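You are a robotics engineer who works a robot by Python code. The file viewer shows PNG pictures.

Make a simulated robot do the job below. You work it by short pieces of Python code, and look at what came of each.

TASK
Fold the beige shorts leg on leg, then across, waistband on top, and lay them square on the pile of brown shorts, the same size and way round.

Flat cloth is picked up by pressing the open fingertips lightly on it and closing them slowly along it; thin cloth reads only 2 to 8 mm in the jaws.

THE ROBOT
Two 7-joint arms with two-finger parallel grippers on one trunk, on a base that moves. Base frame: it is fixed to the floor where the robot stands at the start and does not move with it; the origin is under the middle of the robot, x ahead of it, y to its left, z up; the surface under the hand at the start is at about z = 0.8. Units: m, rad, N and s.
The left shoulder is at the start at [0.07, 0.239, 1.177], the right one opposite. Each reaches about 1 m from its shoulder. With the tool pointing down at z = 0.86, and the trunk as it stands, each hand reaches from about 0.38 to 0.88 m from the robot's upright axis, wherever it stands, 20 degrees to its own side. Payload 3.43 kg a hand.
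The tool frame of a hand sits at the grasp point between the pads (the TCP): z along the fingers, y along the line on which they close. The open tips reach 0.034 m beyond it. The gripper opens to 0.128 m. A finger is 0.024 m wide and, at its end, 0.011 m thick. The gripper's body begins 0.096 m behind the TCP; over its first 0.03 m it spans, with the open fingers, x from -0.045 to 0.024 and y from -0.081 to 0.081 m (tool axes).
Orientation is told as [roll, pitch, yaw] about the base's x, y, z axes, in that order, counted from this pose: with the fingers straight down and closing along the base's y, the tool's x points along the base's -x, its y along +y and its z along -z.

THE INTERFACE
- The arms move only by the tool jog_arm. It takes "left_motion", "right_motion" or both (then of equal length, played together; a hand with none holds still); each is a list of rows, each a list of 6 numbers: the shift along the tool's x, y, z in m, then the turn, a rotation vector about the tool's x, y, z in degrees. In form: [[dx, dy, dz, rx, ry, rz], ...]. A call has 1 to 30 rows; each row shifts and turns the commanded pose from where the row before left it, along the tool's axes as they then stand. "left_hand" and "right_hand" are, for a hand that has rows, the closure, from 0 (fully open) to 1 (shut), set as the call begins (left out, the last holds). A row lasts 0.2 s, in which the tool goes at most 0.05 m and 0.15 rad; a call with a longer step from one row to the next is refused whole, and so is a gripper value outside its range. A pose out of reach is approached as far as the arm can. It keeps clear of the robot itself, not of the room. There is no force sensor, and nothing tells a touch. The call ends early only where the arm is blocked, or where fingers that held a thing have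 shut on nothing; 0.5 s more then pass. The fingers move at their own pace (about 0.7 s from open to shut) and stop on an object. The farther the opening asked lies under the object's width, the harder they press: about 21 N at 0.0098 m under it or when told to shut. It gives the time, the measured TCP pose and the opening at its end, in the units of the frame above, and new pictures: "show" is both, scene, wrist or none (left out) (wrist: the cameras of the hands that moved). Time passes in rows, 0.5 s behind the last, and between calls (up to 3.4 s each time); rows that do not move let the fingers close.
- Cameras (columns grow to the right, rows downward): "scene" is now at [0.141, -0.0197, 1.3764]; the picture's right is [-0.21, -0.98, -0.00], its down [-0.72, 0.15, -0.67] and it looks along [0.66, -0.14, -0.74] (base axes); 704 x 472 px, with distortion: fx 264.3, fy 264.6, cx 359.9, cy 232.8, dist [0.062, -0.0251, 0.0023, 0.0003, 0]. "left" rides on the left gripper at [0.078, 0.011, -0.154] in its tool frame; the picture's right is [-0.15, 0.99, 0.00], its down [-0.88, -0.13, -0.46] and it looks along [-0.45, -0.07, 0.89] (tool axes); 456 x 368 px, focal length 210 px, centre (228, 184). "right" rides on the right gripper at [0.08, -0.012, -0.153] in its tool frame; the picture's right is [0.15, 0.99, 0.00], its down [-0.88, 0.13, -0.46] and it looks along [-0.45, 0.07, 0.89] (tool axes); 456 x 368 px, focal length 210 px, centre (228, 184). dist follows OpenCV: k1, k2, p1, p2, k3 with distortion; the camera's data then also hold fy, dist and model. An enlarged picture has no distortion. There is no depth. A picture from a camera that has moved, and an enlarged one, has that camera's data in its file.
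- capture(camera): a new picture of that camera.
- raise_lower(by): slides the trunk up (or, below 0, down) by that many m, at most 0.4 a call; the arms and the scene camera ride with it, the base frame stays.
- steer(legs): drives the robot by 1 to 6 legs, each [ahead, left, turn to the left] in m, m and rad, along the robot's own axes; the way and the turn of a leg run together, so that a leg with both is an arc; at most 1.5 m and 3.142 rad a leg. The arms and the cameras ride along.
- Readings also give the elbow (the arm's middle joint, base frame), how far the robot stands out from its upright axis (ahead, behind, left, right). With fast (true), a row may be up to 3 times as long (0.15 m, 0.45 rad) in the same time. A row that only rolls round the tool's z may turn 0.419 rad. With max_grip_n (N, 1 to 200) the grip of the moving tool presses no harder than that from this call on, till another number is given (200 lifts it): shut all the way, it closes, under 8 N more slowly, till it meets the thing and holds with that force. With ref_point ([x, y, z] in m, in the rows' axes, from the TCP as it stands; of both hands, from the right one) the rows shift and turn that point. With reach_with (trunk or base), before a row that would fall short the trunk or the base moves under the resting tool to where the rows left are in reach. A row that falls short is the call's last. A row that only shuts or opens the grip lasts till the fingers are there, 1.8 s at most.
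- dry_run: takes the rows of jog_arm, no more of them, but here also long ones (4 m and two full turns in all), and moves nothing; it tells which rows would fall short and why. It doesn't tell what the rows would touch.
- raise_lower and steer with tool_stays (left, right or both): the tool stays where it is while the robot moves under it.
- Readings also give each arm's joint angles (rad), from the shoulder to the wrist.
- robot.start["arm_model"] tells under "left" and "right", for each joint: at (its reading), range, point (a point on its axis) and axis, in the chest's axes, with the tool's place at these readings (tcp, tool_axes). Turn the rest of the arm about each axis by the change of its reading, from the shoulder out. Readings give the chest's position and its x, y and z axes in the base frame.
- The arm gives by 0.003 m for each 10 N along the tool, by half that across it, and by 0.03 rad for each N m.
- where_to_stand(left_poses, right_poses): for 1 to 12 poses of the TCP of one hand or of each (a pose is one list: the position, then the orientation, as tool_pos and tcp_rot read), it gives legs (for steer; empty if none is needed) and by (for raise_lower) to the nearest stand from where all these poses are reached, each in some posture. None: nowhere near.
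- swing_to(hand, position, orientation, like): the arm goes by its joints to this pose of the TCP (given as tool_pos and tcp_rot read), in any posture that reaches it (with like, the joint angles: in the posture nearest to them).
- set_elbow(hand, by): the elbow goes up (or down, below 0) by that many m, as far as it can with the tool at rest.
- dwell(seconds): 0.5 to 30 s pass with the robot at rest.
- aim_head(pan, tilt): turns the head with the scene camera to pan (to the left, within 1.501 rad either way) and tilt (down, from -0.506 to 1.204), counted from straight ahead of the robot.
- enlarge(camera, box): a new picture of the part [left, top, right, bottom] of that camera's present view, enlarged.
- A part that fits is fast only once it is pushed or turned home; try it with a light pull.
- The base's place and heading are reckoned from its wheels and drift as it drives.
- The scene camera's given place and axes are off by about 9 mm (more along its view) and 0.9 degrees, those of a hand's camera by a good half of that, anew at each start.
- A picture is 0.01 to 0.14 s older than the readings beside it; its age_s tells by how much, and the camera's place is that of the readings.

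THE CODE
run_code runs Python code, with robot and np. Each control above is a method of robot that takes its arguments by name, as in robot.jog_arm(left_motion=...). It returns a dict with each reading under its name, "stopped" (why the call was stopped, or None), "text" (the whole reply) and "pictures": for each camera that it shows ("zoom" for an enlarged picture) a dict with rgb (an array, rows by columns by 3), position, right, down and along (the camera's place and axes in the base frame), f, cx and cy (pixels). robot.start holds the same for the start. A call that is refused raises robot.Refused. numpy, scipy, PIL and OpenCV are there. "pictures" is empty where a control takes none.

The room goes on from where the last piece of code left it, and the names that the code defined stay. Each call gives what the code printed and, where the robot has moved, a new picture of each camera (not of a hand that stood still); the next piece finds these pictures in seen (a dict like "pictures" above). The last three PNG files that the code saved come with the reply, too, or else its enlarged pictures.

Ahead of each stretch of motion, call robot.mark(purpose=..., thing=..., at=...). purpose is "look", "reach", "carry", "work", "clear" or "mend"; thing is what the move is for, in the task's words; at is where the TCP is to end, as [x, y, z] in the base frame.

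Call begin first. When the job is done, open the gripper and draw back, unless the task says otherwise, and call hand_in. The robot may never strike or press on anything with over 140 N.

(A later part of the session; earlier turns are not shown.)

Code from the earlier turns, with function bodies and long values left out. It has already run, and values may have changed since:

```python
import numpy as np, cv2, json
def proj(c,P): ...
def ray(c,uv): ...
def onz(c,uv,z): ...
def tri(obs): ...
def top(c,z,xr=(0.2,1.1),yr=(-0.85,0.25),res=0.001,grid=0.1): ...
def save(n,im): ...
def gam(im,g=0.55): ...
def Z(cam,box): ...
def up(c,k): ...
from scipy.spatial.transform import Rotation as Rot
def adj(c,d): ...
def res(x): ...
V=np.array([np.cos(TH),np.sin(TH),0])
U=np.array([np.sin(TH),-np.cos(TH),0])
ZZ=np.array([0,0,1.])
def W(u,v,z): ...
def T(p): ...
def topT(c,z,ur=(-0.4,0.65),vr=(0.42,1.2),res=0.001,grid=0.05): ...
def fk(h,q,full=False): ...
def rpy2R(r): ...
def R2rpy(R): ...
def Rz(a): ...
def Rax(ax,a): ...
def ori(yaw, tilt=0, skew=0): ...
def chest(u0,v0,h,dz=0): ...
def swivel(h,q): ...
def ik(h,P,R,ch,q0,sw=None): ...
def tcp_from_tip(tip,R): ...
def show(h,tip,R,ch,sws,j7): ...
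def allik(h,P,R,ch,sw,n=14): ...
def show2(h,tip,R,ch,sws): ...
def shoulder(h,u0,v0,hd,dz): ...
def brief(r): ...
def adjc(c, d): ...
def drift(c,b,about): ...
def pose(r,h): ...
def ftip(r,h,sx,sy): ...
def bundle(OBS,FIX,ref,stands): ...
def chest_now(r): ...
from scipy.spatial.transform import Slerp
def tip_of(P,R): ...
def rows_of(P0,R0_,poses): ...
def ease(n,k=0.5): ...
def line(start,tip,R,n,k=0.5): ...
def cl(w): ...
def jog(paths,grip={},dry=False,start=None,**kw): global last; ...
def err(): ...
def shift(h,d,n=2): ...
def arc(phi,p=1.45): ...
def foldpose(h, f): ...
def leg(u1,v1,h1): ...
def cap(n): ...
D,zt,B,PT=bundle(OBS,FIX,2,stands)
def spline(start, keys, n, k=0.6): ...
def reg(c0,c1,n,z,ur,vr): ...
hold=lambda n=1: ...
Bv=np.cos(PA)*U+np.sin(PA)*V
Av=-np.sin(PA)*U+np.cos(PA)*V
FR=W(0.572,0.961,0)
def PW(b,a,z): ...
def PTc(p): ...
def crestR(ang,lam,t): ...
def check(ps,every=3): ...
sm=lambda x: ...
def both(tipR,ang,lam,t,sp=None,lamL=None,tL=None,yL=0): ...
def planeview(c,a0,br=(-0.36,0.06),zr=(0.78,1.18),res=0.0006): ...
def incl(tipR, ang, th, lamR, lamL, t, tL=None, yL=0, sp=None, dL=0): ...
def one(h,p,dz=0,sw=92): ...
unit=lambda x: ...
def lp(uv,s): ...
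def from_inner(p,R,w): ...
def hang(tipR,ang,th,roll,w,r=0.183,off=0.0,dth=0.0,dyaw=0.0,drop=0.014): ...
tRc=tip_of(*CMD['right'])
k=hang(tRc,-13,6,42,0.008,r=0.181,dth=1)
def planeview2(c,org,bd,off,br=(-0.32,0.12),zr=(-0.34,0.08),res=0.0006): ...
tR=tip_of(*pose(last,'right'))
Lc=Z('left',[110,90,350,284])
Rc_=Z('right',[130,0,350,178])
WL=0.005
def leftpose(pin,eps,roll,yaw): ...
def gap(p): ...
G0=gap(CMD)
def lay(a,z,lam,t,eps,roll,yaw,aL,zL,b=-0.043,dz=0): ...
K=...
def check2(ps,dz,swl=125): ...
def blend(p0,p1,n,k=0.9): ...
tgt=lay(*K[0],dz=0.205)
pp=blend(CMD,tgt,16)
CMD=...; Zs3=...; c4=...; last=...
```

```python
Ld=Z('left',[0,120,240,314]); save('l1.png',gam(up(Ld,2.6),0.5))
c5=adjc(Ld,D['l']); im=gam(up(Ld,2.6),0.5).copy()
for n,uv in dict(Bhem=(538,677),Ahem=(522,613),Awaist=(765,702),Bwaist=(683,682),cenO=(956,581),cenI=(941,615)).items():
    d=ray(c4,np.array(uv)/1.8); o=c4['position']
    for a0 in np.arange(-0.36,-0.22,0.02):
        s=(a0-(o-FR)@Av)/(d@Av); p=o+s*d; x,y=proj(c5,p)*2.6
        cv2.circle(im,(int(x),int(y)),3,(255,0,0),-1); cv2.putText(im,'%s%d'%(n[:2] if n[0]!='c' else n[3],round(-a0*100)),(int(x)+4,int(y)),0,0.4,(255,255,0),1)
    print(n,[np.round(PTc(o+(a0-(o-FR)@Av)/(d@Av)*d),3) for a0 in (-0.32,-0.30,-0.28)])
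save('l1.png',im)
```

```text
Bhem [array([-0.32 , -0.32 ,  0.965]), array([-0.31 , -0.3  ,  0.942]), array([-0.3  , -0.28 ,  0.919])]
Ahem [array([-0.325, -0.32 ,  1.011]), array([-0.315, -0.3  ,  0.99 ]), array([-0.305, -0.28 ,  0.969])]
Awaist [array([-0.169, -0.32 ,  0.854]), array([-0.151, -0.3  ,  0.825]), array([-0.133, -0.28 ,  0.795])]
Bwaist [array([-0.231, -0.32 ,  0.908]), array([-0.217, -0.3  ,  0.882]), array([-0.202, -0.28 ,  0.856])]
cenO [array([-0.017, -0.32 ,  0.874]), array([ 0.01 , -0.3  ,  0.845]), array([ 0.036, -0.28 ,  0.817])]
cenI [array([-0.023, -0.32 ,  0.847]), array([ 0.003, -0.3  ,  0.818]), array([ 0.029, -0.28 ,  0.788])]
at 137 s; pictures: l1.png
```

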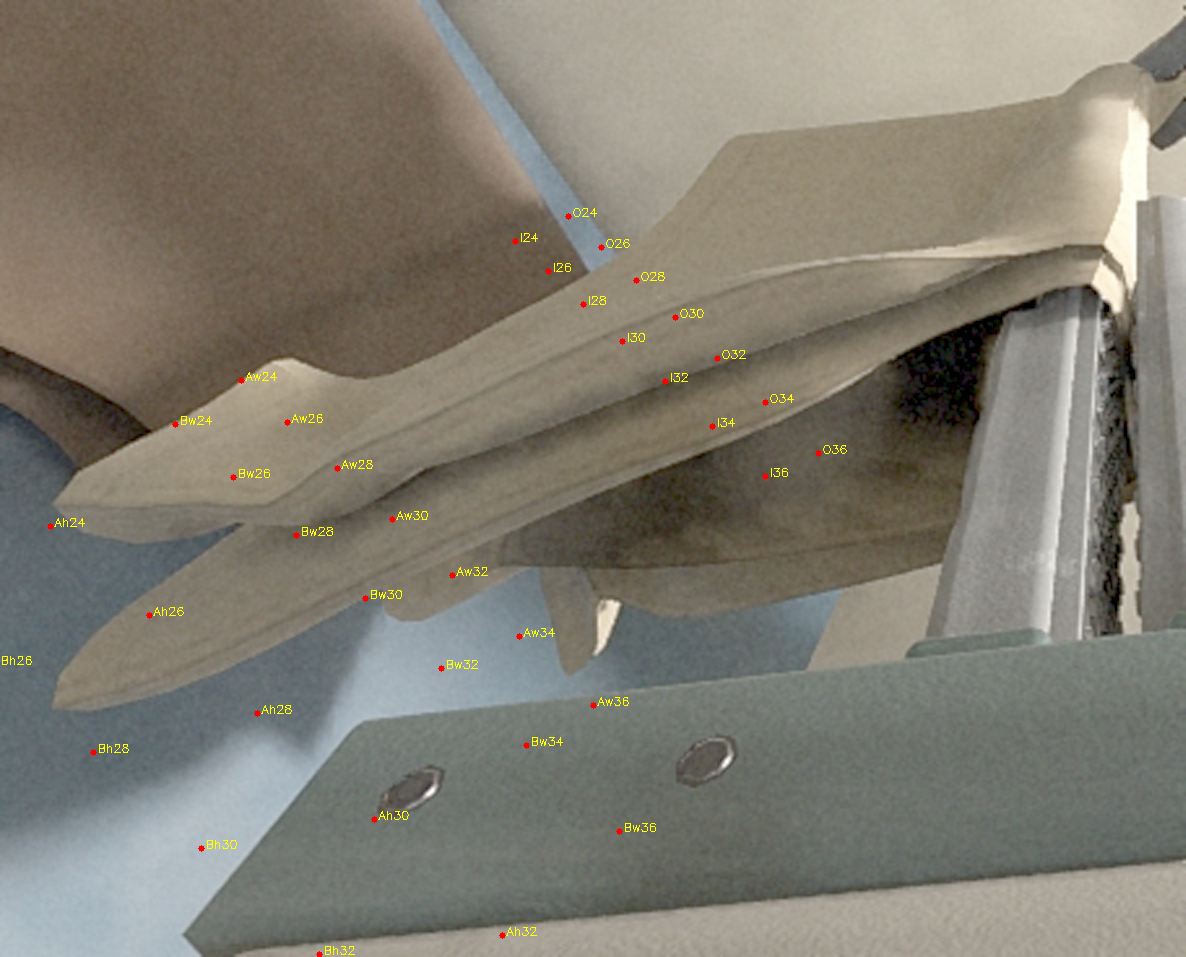

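```python
Rd=Z('right',[170,0,390,178]); c6=adjc(Rd,D['r']); im=gam(up(Rd,2.2),0.55).copy()
d=ray(c5,np.array((735,136))/2.6); o=c5['position']
for s in np.arange(0.36,0.56,0.02):
    p=o+s*d; x,y=proj(c6,p)*2.2; cv2.circle(im,(int(x),int(y)),3,(255,0,0),-1); cv2.putText(im,'%d'%round(s*100),(int(x)+4,int(y)),0,0.45,(255,255,0),1); print(round(s,2),np.round(PTc(p),3))
save('r1.png',im)
```

```text
0.36 [-0.111 -0.231  0.992]
0.38 [-0.094 -0.232  0.982]
0.4 [-0.077 -0.232  0.972]
0.42 [-0.059 -0.233  0.962]
0.44 [-0.042 -0.233  0.952]
0.46 [-0.025 -0.233  0.942]
0.48 [-0.007 -0.234  0.932]
0.5 [ 0.01  -0.234  0.922]
0.52 [ 0.027 -0.235  0.912]
0.54 [ 0.045 -0.235  0.902]
0.56 [ 0.062 -0.236  0.892]
at 137 s; pictures: r1.png
```

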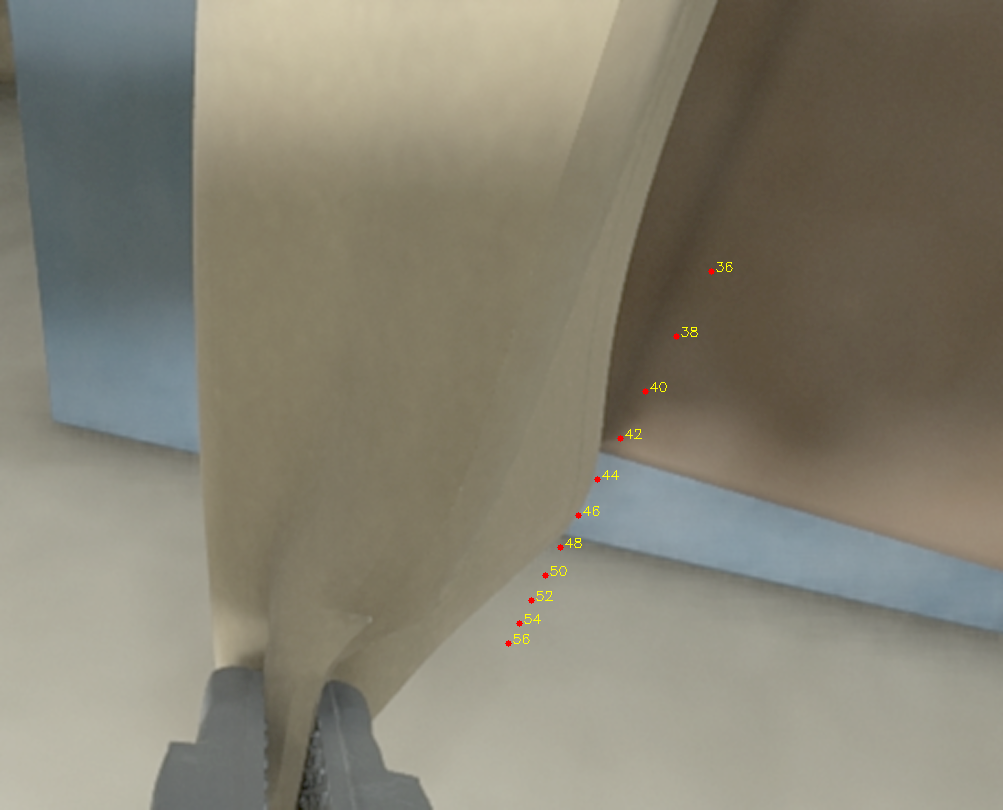

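```python
K=[(-0.272,1.012,21,-17,7,8,6,-0.268,1.027),(-0.215,0.982,22,-14,9,0,7,-0.208,0.996),(-0.150,0.922,22,-5,12,-15,8,-0.135,0.932)]
def multi(keys,n,k=0.6):
    # both hands through the same keys with a common timing
    from scipy.interpolate import PchipInterpolator
    al=[dict(CMD)]+keys; tr=np.array([tip_of(*p['right']) for p in al]); tl=np.array([tip_of(*p['left']) for p in al])
    t=np.r_[0,np.cumsum(np.maximum(np.linalg.norm(np.diff(tr,axis=0),axis=1),np.linalg.norm(np.diff(tl,axis=0),axis=1))+1e-4)]; t/=t[-1]; out={}
    for h,tt in (('right',tr),('left',tl)):
        f=PchipInterpolator(t,np.array([PTc(p) for p in tt])); sl=Slerp(t,Rot.from_matrix(np.array([p[h][1] for p in al]))); out[h]=[]
        for s in np.clip(ease(n,k),0,1):
            R=sl(s).as_matrix(); out[h].append((tcp_from_tip(PW(*f(s)),R),R))
    return out
pp=multi([lay(*k) for k in K],17,0.5)
check2([{h:pp[h][i] for h in pp} for i in (3,7,11,16)],0)
if jog(pp,dry=True):
    robot.mark(purpose='carry',thing='folded beige shorts, lay on the pile of brown shorts',at=[float(x) for x in PW(-0.05,-0.055,0.885)])
    jog(pp); brief(last); err()
    Zs3=Z('scene',[280,120,460,250]); c4=adjc(Zs3,D['s']); save('s1.png',gam(up(Zs3,1.8),0.6))
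    Ld=Z('left',[0,100,280,326]); save('l1.png',gam(up(Ld,2.2),0.55))
```

```text
[-0.226 -0.278  1.072] r e0.000 d0.670 sw80 elb[0.48 0.44 1.28] j567 [-1.59  1.99 -1.31] | l e0.000 d0.462 sw125 elb[-0.25  0.74  0.96] j567 [-2.4   0.62  1.72] |
[-0.227 -0.252  1.022] r e0.000 d0.681 sw80 elb[0.47 0.45 1.24] j567 [-1.65  1.92 -1.32] | l e0.000 d0.489 sw125 elb[-0.26  0.73  0.94] j567 [-2.32  0.56  1.69] |
[-0.228 -0.18   0.984] r e0.000 d0.721 sw80 elb[0.43 0.49 1.22] j567 [-1.74  1.79 -1.41] | l e0.000 d0.551 sw125 elb[-0.26  0.73  0.94] j567 [-2.02  0.5   1.52] |
[-0.227 -0.133  0.94 ] r e0.000 d0.735 sw80 elb[0.41 0.51 1.19] j567 [-1.78  1.64 -1.42] | l e0.000 d0.600 sw125 elb[-0.25  0.73  0.94] j567 [-1.77  0.48  1.39] |
dry: every row is in reach
stopped: None clock 140.8
  left tcpT [0.2997 0.8499 0.9457] tipT [0.3329 0.8514 0.9389] rot [ 78.  -14.7 170.1] grip 0.0043 elbT [-0.257  0.744  0.962] q [0.956, 0.457, -1.075, 1.552, -1.742, 0.384, 1.44]
  right tcpT [0.5014 0.8208 0.9529] tipT [0.5139 0.8166 0.9216] rot [  -5.7  -22.1 -109.2] grip 0.0084 elbT [0.399 0.511 1.231] q [1.733, 0.182, -2.073, 0.792, -1.489, 1.511, -1.386]
  base uv [-0.0847  0.2036] h -27.07 out [0.88, 0.3, 0.49, 0.38] chest [0.2217, 0.0208, 1.1779]
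  err left [-0.5  0.7 -0.7] mm [-0.02 -0.38  0.02] deg
  err right [-1.   0.8 -0.4] mm [-0.33 -0.18 -0.35] deg
at 141 s; pictures: scene, right, left, s1.png, l1.png
```

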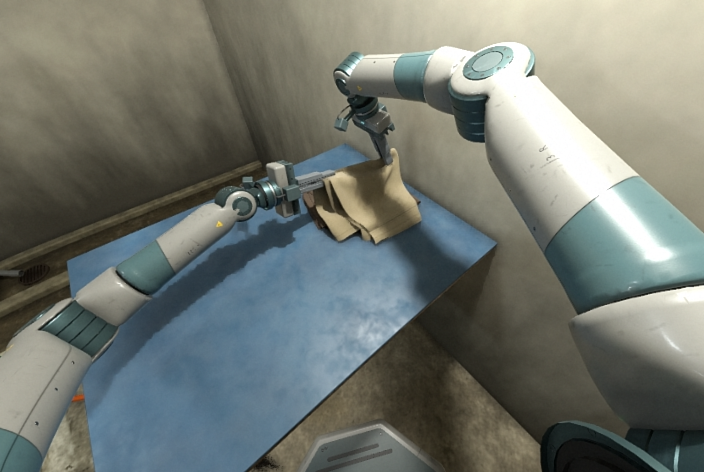

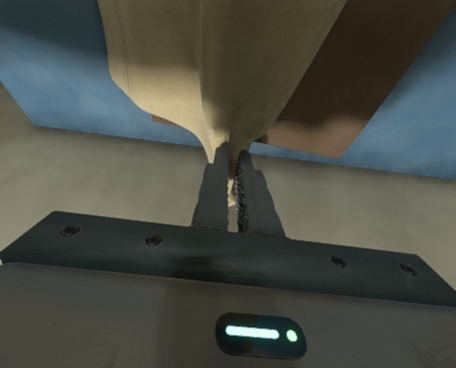

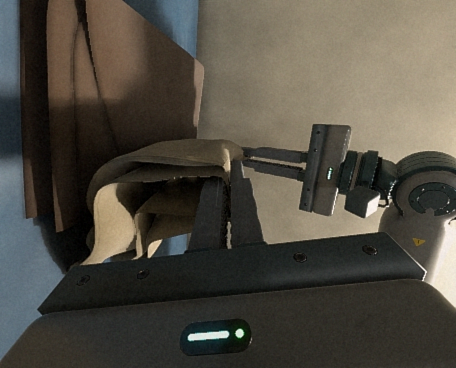

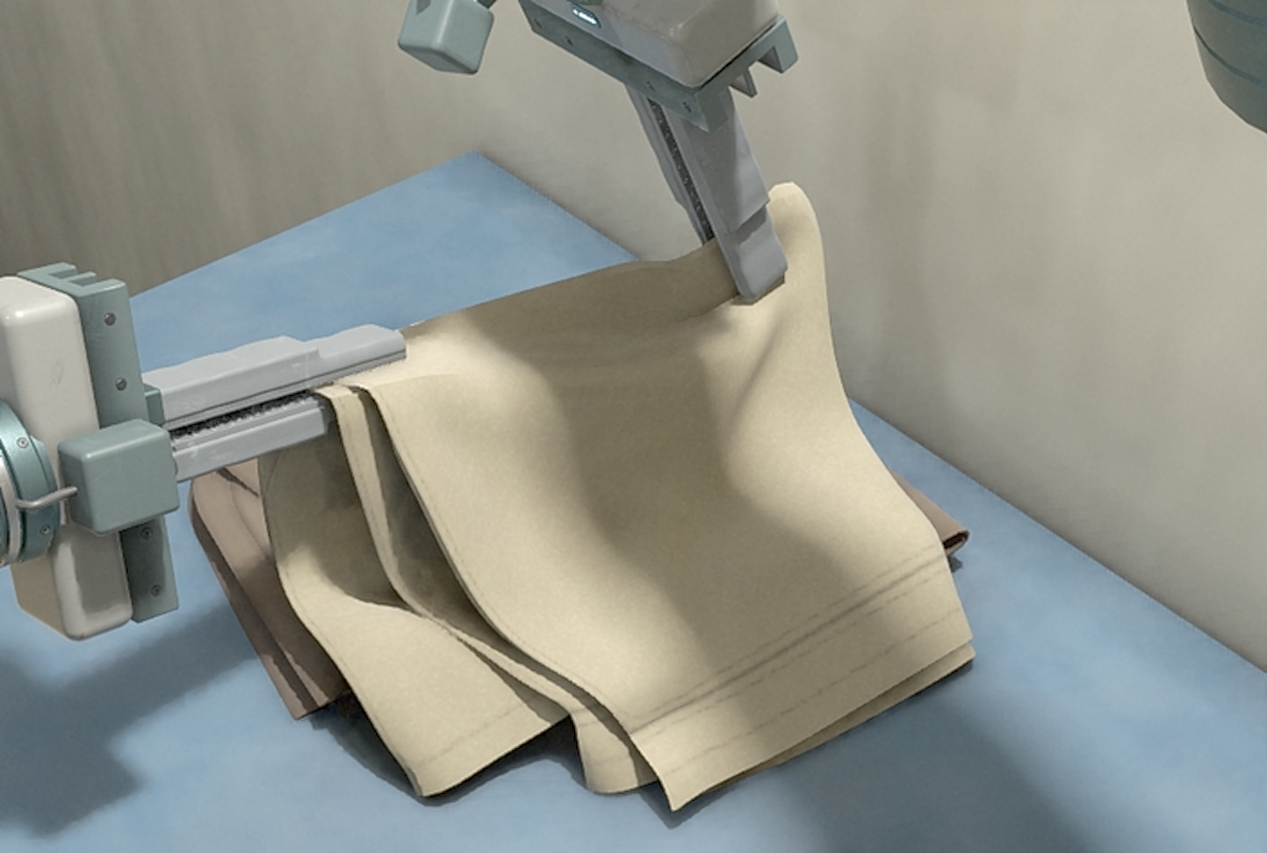

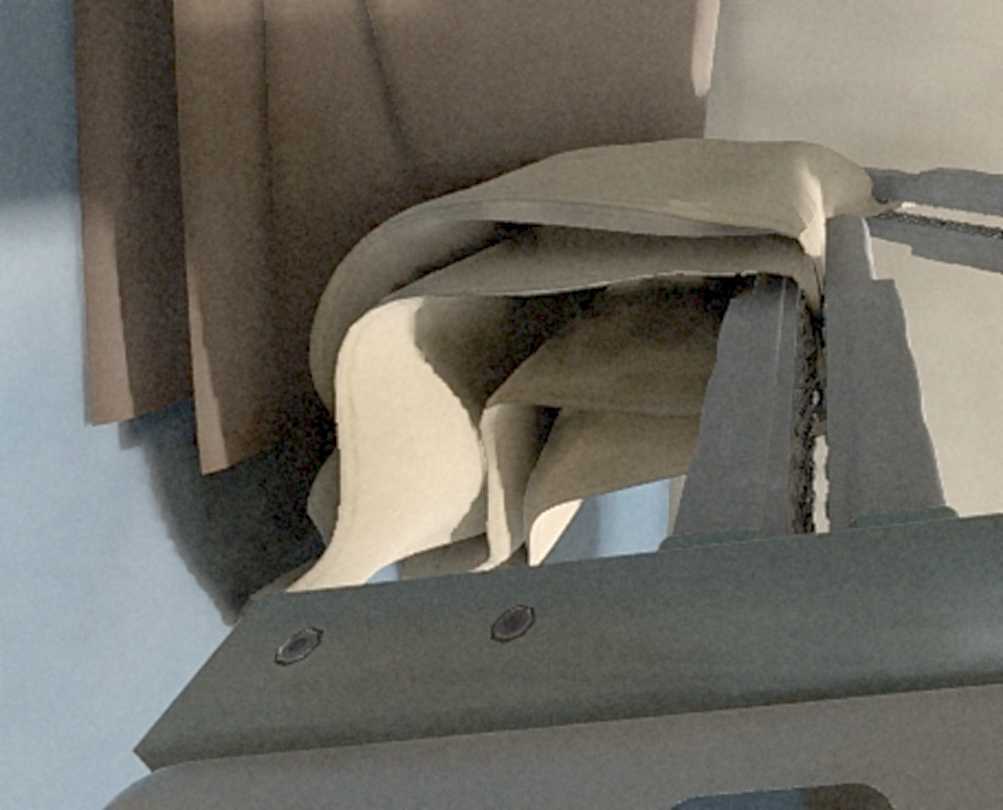

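```python
def topP(c,z,br=(-0.38,0.06),ar=(-0.40,0.08),res=0.0006,outline=True):
    bs=np.arange(br[0],br[1],res); as_=np.arange(ar[1],ar[0],-res); Ag,Bg=np.meshgrid(as_,bs,indexing='ij')
    P=FR+Bg[...,None]*Bv+Ag[...,None]*Av+z*ZZ; uv=proj(c,P).astype(np.float32)
    im=cv2.remap(c['rgb'],uv[...,0],uv[...,1],cv2.INTER_CUBIC).copy(); im[((P-c['position'])@c['along'])<0]=0; im=gam(im,0.65).copy(); ov=im.copy()
    px=lambda b,a:(int(round((b-br[0])/res)),int(round((ar[1]-a)/res)))
    for a in np.arange(-0.35,0.06,0.05): cv2.line(ov,px(br[0],a),px(br[1],a),(255,255,255),1)
    for b in np.arange(-0.35,0.06,0.05): cv2.line(ov,px(b,ar[0]),px(b,ar[1]),(255,255,255),1)
    im=cv2.addWeighted(ov,.3,im,.7,0)
    for a in np.arange(-0.35,0.06,0.05): cv2.putText(im,'%.2f'%a,(2,px(0,a)[1]-2),0,0.4,(255,255,0),1)
    for b in np.arange(-0.35,0.06,0.05): cv2.putText(im,'%.2f'%b,(px(b,0)[0]+2,12),0,0.4,(255,255,0),1)
    if outline: cv2.polylines(im,[np.array([px(*p) for p in OUT])],True,(255,0,0),1)
    return im
sh=W(0.004,-0.003,0)
pk={k:PTc(PT[k]+sh) for k in PT if k.startswith('pile')}; print(pk)
OUT=[pk['pileFL'][:2],(0,0),pk['pileNR'][:2],pk['pileNL'][:2],(pk['pileNL'][0],-0.228),(-0.212,-0.2),pk['pileHemTop'][:2],(-0.285,-0.03)]
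save('s1.png',np.hstack([topP(c4,0.803),topP(c4,0.823)]))
for n,uv,z in [('cenO',(973,640),0.81),('cenI',(974,655),0.803),('Awaist',(677,810),0.806),('Bwaist',(592,790),0.802),('Bhem',(425,797),0.802),('pileNR',(967,532),0.822)]: print(n,PTc(onz(c4,np.array(uv)/1.8,z)))
print('tips',PTc(tip_of(*pose(last,'right'))),PTc(tip_of(*pose(last,'left'))))
```

```text
{'pileFL': array([-0.2759, -0.0007,  0.8236]), 'pileFR': array([-0.003 , -0.0035,  0.8273]), 'pileHemTop': array([-0.2894, -0.2   ,  0.818 ]), 'pileNL': array([-0.1899, -0.2683,  0.8212]), 'pileNR': array([ 0.0027, -0.2691,  0.822 ])}
cenO [-0.0379 -0.3161  0.81  ]
cenI [-0.0385 -0.3192  0.803 ]
Awaist [-0.2089 -0.3176  0.806 ]
Bwaist [-0.2308 -0.2849  0.802 ]
Bhem [-0.2931 -0.2468  0.802 ]
pileNR [-0.0001 -0.268   0.822 ]
tips [-0.044  -0.1493  0.9216] [-0.2274 -0.1321  0.9389]
at 141 s; pictures: s1.png
```

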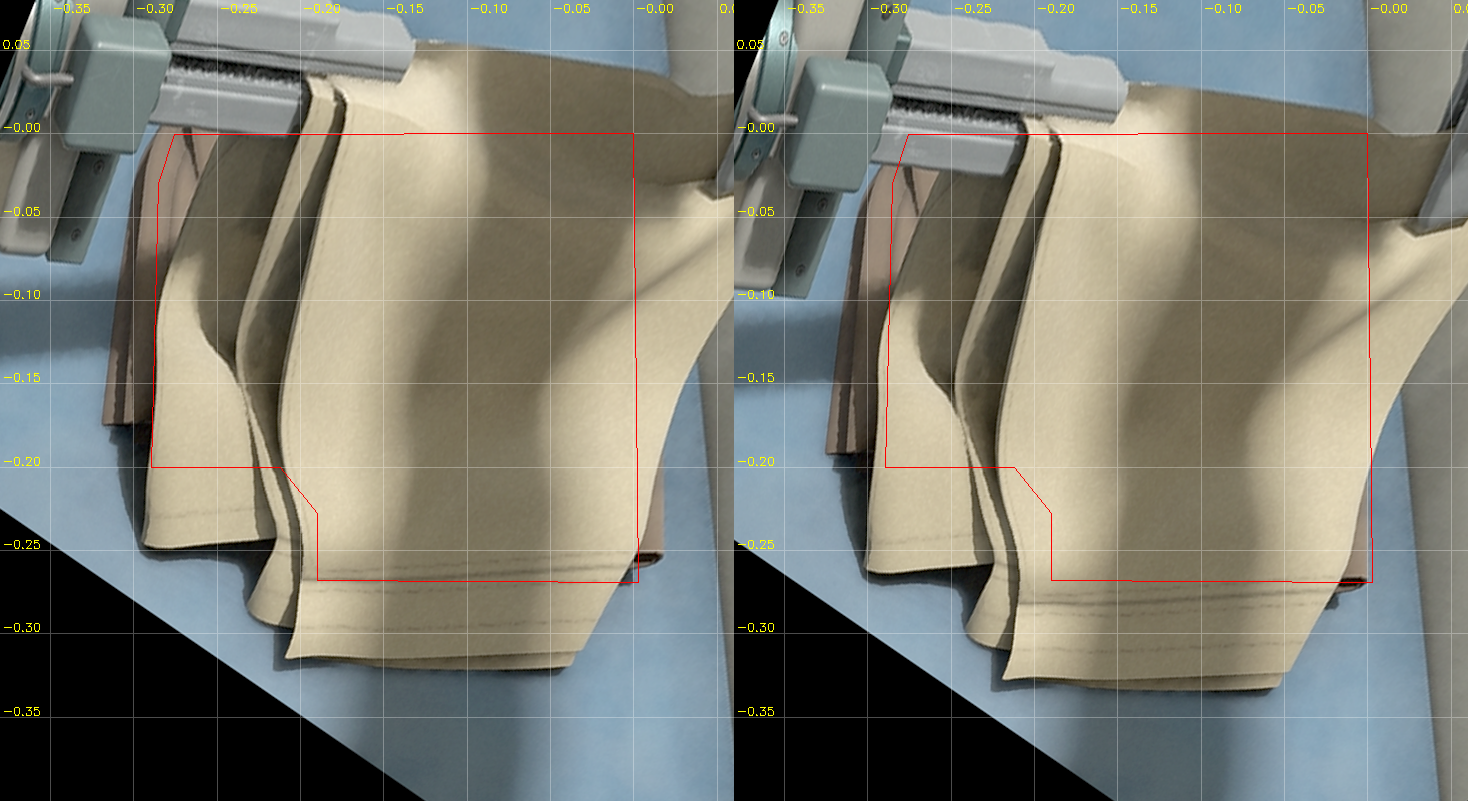

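```python
pp=multi([lay(-0.092,0.872,23,6,15,-30,9,-0.064,0.878,b=-0.038),lay(-0.046,0.857,24,15,15,-38,10,-0.014,0.857,b=-0.037)],10,0.8)
check2([{h:pp[h][i] for h in pp} for i in (4,9)],0)
if jog(pp,dry=True):
    jog(pp); brief(last); err()
    Zs3=Z('scene',[270,130,440,245]); c4=adjc(Zs3,D['s']); save('s1.png',gam(up(Zs3,1.8),0.6))
    cR=cap('right'); save('s2.png',np.hstack([topP(c4,0.835),topP(adjc(cR,D['r']),0.835)]))
    Ld=Z('left',[60,60,340,286]); save('l1.png',gam(up(Ld,2.2),0.55))
```

```text
[-0.22  -0.075  0.894] r e0.000 d0.742 sw80 elb[0.4  0.52 1.17] j567 [-1.84  1.44 -1.37] | l e0.000 d0.659 sw125 elb[-0.21  0.73  0.95] j567 [-1.48  0.5   1.24] |
[-0.216 -0.009  0.863] r e0.000 d0.756 sw80 elb[0.37 0.53 1.14] j567 [-1.9   1.21 -1.34] | l e0.000 d0.722 sw125 elb[-0.16  0.74  0.97] j567 [-1.11  0.57  1.  ] |
dry: every row is in reach
stopped: None clock 143.5
  left tcpT [0.323  0.9705 0.8709] tipT [0.3558 0.9729 0.8623] rot [ 71.6 -36.6 179.9] grip 0.0043 elbT [-0.162  0.729  0.959] q [0.977, 0.225, -0.874, 0.888, -1.215, 0.614, 1.026]
  right tcpT [0.5156 0.9136 0.8861] tipT [0.5302 0.92   0.8561] rot [  15.8  -23.3 -117.6] grip 0.0084 elbT [0.362 0.537 1.166] q [1.578, 0.077, -2.063, 0.539, -1.616, 1.138, -1.316]
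  base uv [-0.0847  0.2035] h -27.07 out [0.94, 0.3, 0.4, 0.33] chest [0.2215, 0.0208, 1.1778]
  err left [-0.1  0.  -0.8] mm [-0.03 -0.34 -0.29] deg
  err right [-0.6  1.2 -0.9] mm [-0.52 -0.08 -0.27] deg
at 143 s; pictures: scene, right, left, s1.png, s2.png, l1.png
```

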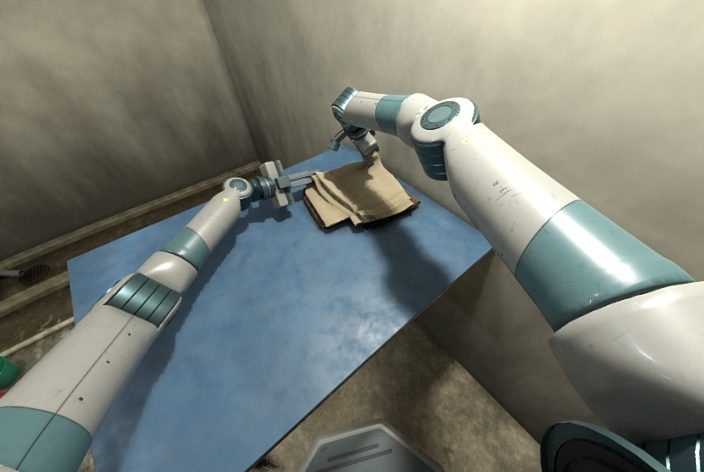

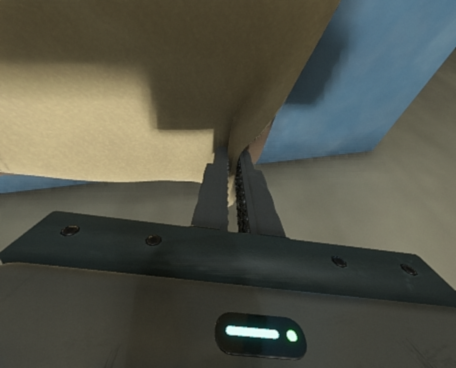

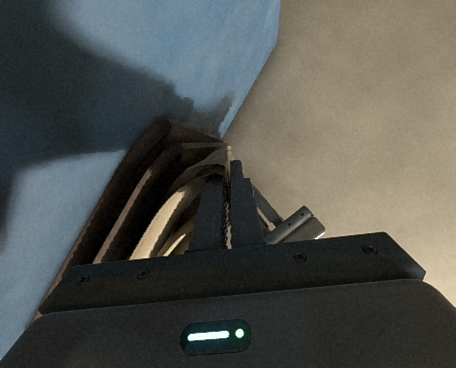

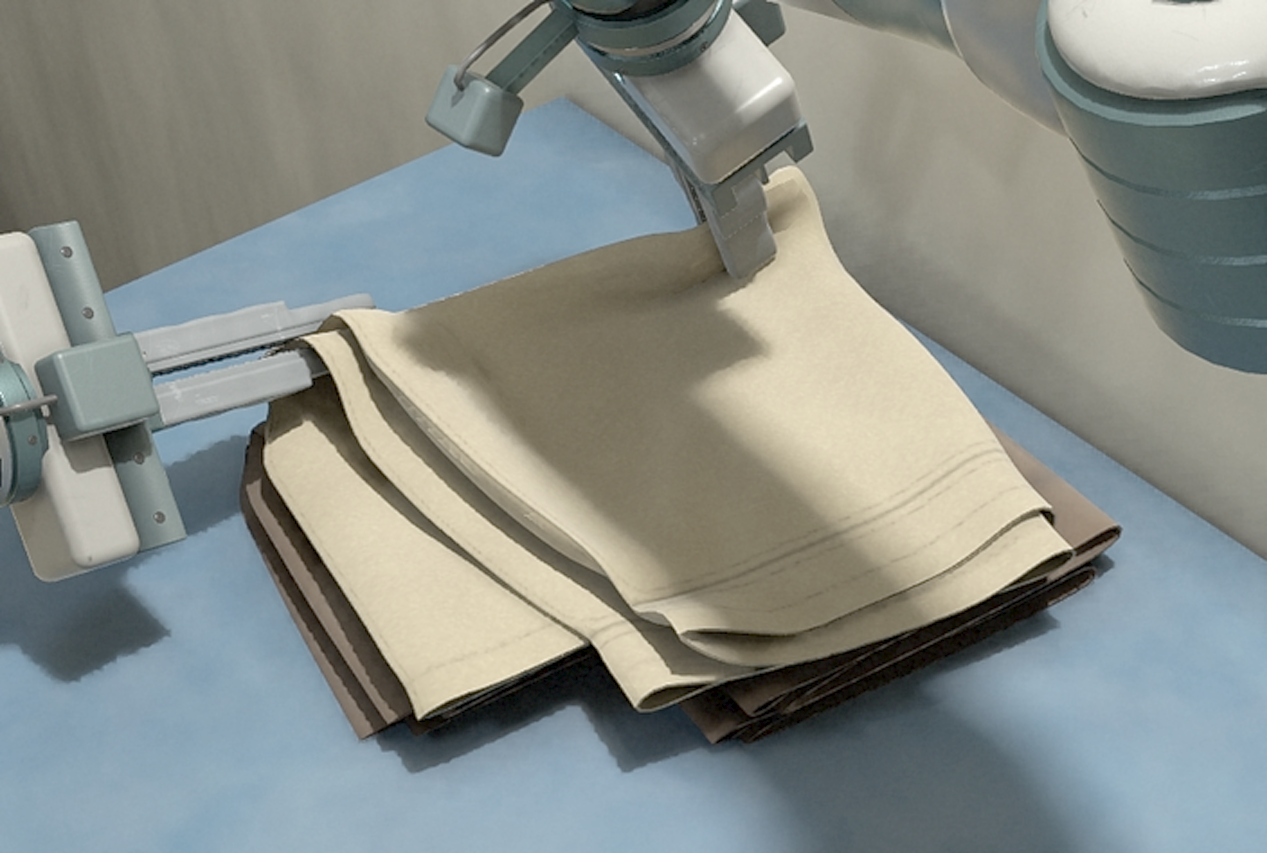

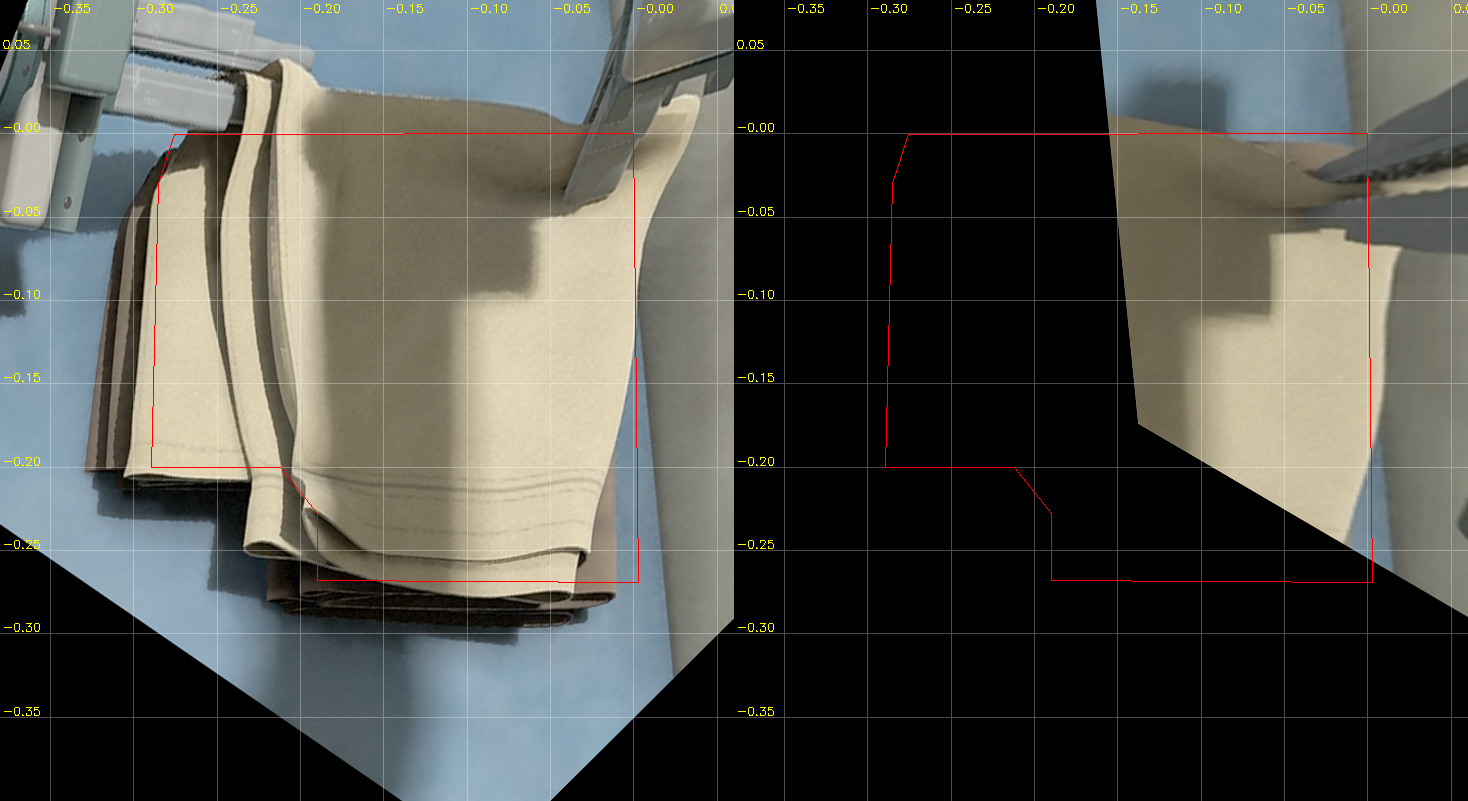

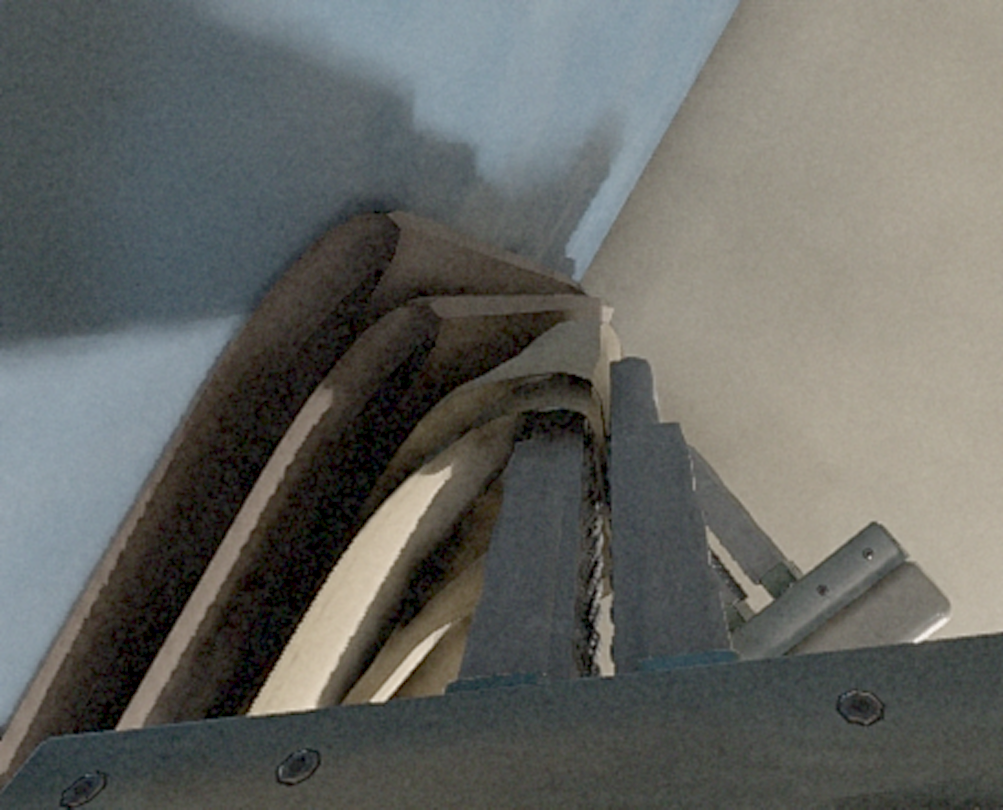

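```python
print(CMD)
brief(last)
```

```text
{'left': (array([ 0.8487, -0.5707,  0.8719]), array([[ 0.8039,  0.5654, -0.1843],
       [ 0.0061, -0.3177, -0.9482],
       [-0.5947,  0.7612, -0.2588]])), 'right': (array([ 0.741 , -0.7412,  0.887 ]), array([[ 0.4257,  0.9018,  0.075 ],
       [ 0.8151, -0.3462, -0.4645],
       [-0.3929,  0.2588, -0.8824]]))}
stopped: None clock 143.5
  left tcpT [0.323  0.9705 0.8709] tipT [0.3558 0.9729 0.8623] rot [ 71.6 -36.6 179.9] grip 0.0043 elbT [-0.162  0.729  0.959] q [0.977, 0.225, -0.874, 0.888, -1.215, 0.614, 1.026]
  right tcpT [0.5156 0.9136 0.8861] tipT [0.5302 0.92   0.8561] rot [  15.8  -23.3 -117.6] grip 0.0084 elbT [0.362 0.537 1.166] q [1.578, 0.077, -2.063, 0.539, -1.616, 1.138, -1.316]
  base uv [-0.0847  0.2035] h -27.07 out [0.94, 0.3, 0.4, 0.33] chest [0.2215, 0.0208, 1.1778]
at 143 s; pictures: none, as the robot has not moved
```

```python
cs=Z('scene',[250,110,470,260]); save('a.png',gam(cs['rgb'],0.7))
cl_=cap('left'); cr_=cap('right')
save('b.png',np.hstack([up(gam(cl_['rgb'],0.7),2),up(gam(cr_['rgb'],0.7),2)]))
save('c.png',topP(adjc(cs,D['s']),0.835))
```

```text
Traceback (most recent call last):
  File "code69", line 3, in <module>
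    save('b.png',np.hstack([up(gam(cl_['rgb'],0.7),2),up(gam(cr_['rgb'],0.7),2)]))
                            ~~^^^^^^^^^^^^^^^^^^^^^^^
  File "code4", line 4, in up
    return cv2.resize(c['rgb'],None,fx=k,fy=k,interpolation=cv2.INTER_CUBIC)
                      ~^^^^^^^
IndexError: only integers, slices (`:`), ellipsis (`...`), numpy.newaxis (`None`) and integer or boolean arrays are valid indices
at 143 s; pictures: a.png
```

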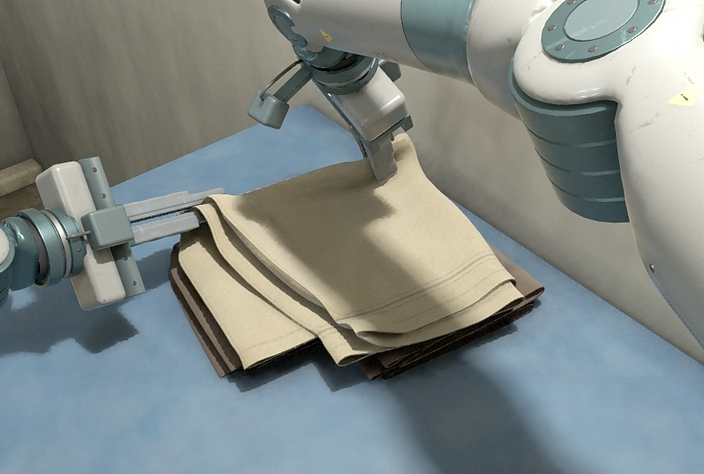

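```python
save('b.png',np.hstack([gam(up(cl_,2),0.7),gam(up(cr_,2),0.7)]))
save('c.png',topP(adjc(cs,D['s']),0.835))
cs2=Z('scene',[290,150,400,240]); save('a.png',gam(cs2['rgb'],0.7))
```

```text
at 143 s; pictures: b.png, c.png, a.png
```

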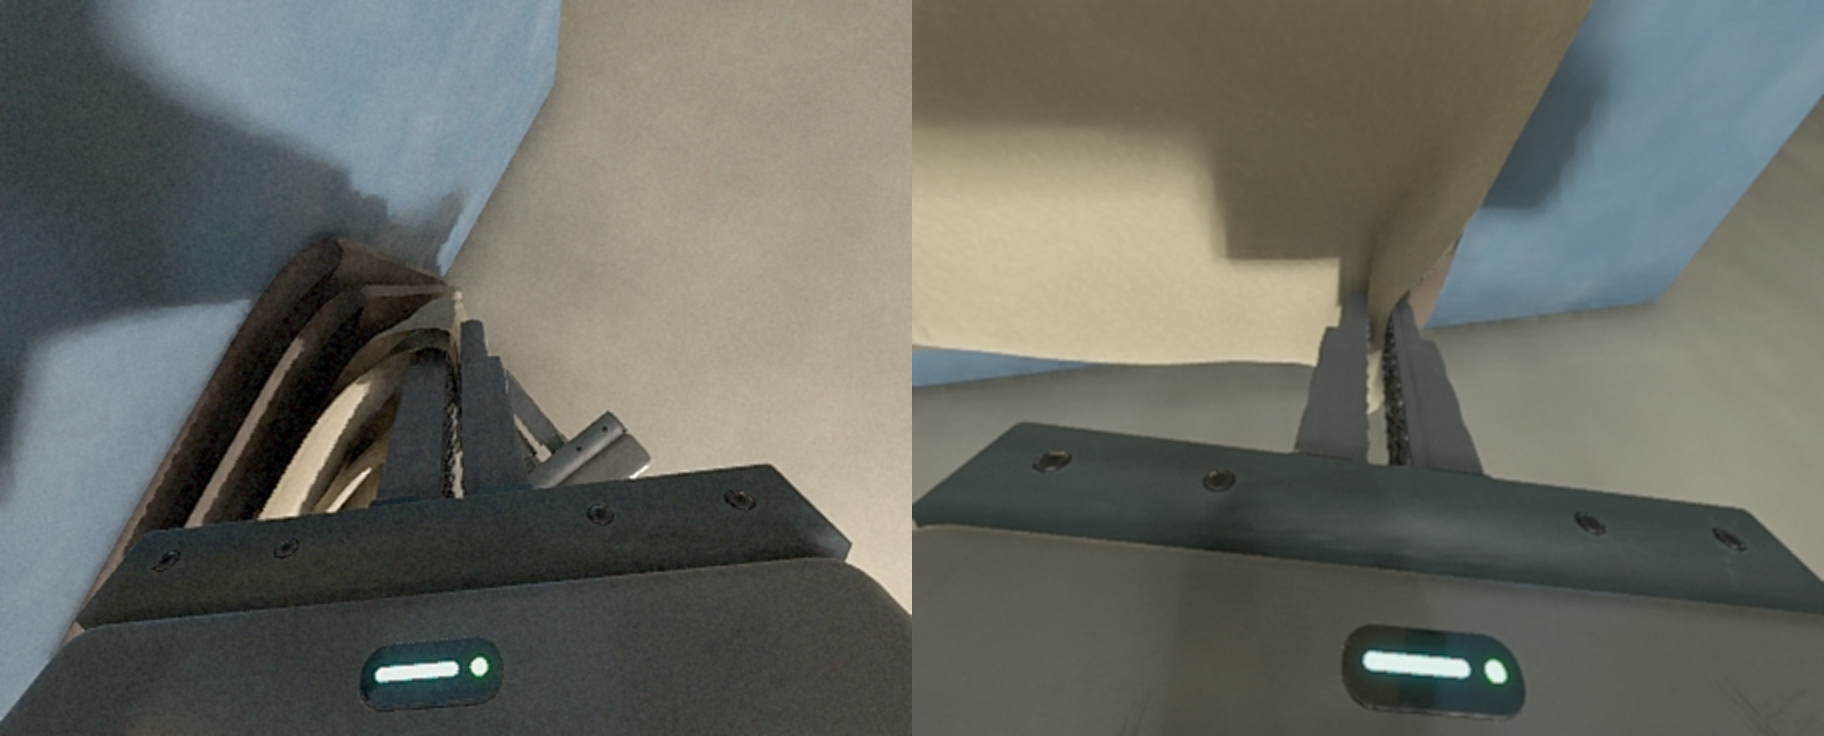

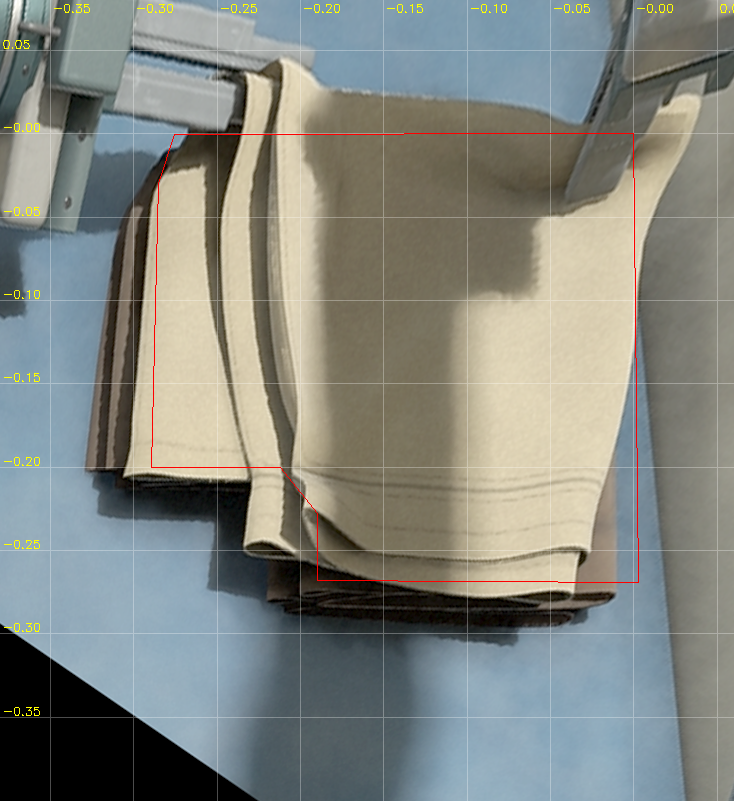

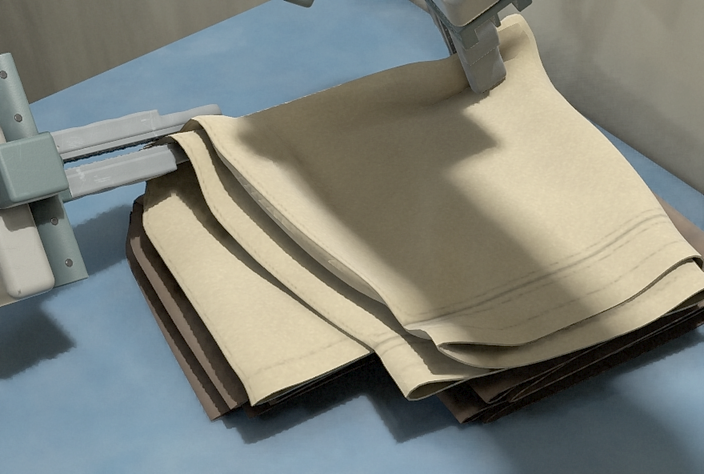

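```python
P,R=CMD['left']; t0=tip_of(P,R); print(PTc(t0), PTc(tip_of(*CMD['right'])))
t1=t0-R[:,2]*0.07
t2=t0-R[:,2]*0.105+ZZ*0.03
pl=hold(3)['left']+spline(CMD['left'],[(t1,R),(t2,R)],8,0.6)
for p in pl: print(np.round(PTc(tip_of(*p)),3))
jog({'left':pl},dry=True)
check2([{'left':p,'right':CMD['right']} for p in pl[::2]],0,swl=125)
```

```text
[-0.2162 -0.0089  0.8631] [-0.037 -0.046  0.857]
[-0.216 -0.009  0.863]
[-0.216 -0.009  0.863]
[-0.216 -0.009  0.863]
[-0.226 -0.011  0.863]
[-0.241 -0.013  0.866]
[-0.258 -0.016  0.87 ]
[-0.276 -0.019  0.878]
[-0.291 -0.022  0.887]
[-0.303 -0.024  0.899]
[-0.311 -0.026  0.912]
[-0.316 -0.026  0.92 ]
dry: every row is in reach
[-0.216 -0.009  0.863] r e0.000 d0.756 sw80 elb[0.37 0.53 1.14] j567 [-1.9   1.21 -1.35] | l e0.000 d0.722 sw125 elb[-0.16  0.74  0.97] j567 [-1.11  0.57  0.99] |
[-0.216 -0.009  0.863] r e0.000 d0.756 sw80 elb[0.37 0.53 1.14] j567 [-1.9   1.21 -1.35] | l e0.000 d0.722 sw125 elb[-0.16  0.74  0.97] j567 [-1.11  0.57  0.99] |
[-0.241 -0.013  0.866] r e0.000 d0.756 sw80 elb[0.37 0.53 1.14] j567 [-1.9   1.21 -1.35] | l e0.000 d0.708 sw125 elb[-0.19  0.74  0.96] j567 [-1.17  0.58  1.06] |
[-0.276 -0.019  0.878] r e0.000 d0.756 sw80 elb[0.37 0.53 1.14] j567 [-1.9   1.21 -1.35] | l e0.000 d0.686 sw125 elb[-0.23  0.74  0.95] j567 [-1.25  0.59  1.17] |
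[-0.303 -0.024  0.899] r e0.000 d0.756 sw80 elb[0.37 0.53 1.14] j567 [-1.9   1.21 -1.35] | l e0.000 d0.665 sw125 elb[-0.26  0.74  0.95] j567 [-1.32  0.61  1.28] |
[-0.316 -0.026  0.92 ] r e0.000 d0.756 sw80 elb[0.37 0.53 1.14] j567 [-1.9   1.21 -1.35] | l e0.000 d0.652 sw125 elb[-0.28  0.74  0.96] j567 [-1.37  0.63  1.35] |
at 143 s; pictures: scene
```

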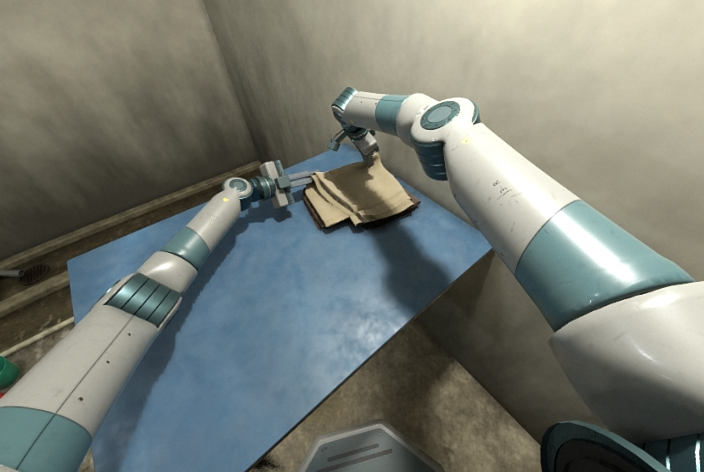

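```python
t1=t0-R[:,2]*0.075-ZZ*0.010
t2=t0-R[:,2]*0.115+ZZ*0.02
pl=hold(3)['left']+spline(CMD['left'],[(t1,R),(t2,R)],8,0.6)
for p in pl: print(np.round(PTc(tip_of(*p)),3))
robot.mark(purpose='clear',thing='beige shorts',at=[float(x) for x in pl[-1][0]])
jog({'left':pl},{'left':0.02}); brief(last)
cs=Z('scene',[270,130,440,245]); save('a.png',gam(cs['rgb'],0.7))
save('c.png',topP(adjc(cs,D['s']),0.835))
cl_=cap('left'); cr_=cap('right')
save('b.png',np.hstack([gam(up(cl_,2),0.7),gam(up(cr_,2),0.7)]))
```

```text
[-0.216 -0.009  0.863]
[-0.216 -0.009  0.863]
[-0.216 -0.009  0.863]
[-0.227 -0.011  0.863]
[-0.243 -0.014  0.864]
[-0.262 -0.017  0.867]
[-0.281 -0.02   0.871]
[-0.297 -0.023  0.877]
[-0.311 -0.026  0.89 ]
[-0.32  -0.027  0.904]
[-0.326 -0.028  0.913]
stopped: None clock 147.1
  left tcpT [0.2112 0.9623 0.9204] tipT [0.244  0.965  0.9118] rot [  71.6  -36.7 -179.6] grip 0.0204 elbT [-0.296  0.747  0.969] q [0.939, 0.543, -0.939, 1.323, -1.265, 0.56, 1.309]
  right tcpT [0.5151 0.9138 0.8859] tipT [0.5298 0.9201 0.8559] rot [  15.8  -23.4 -117.6] grip 0.0084 elbT [0.362 0.537 1.165] q [1.576, 0.075, -2.063, 0.539, -1.618, 1.138, -1.316]
  base uv [-0.0847  0.2036] h -27.07 out [0.94, 0.3, 0.53, 0.33] chest [0.2218, 0.0214, 1.1778]
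at 147 s; pictures: scene, left, a.png, c.png, b.png
```

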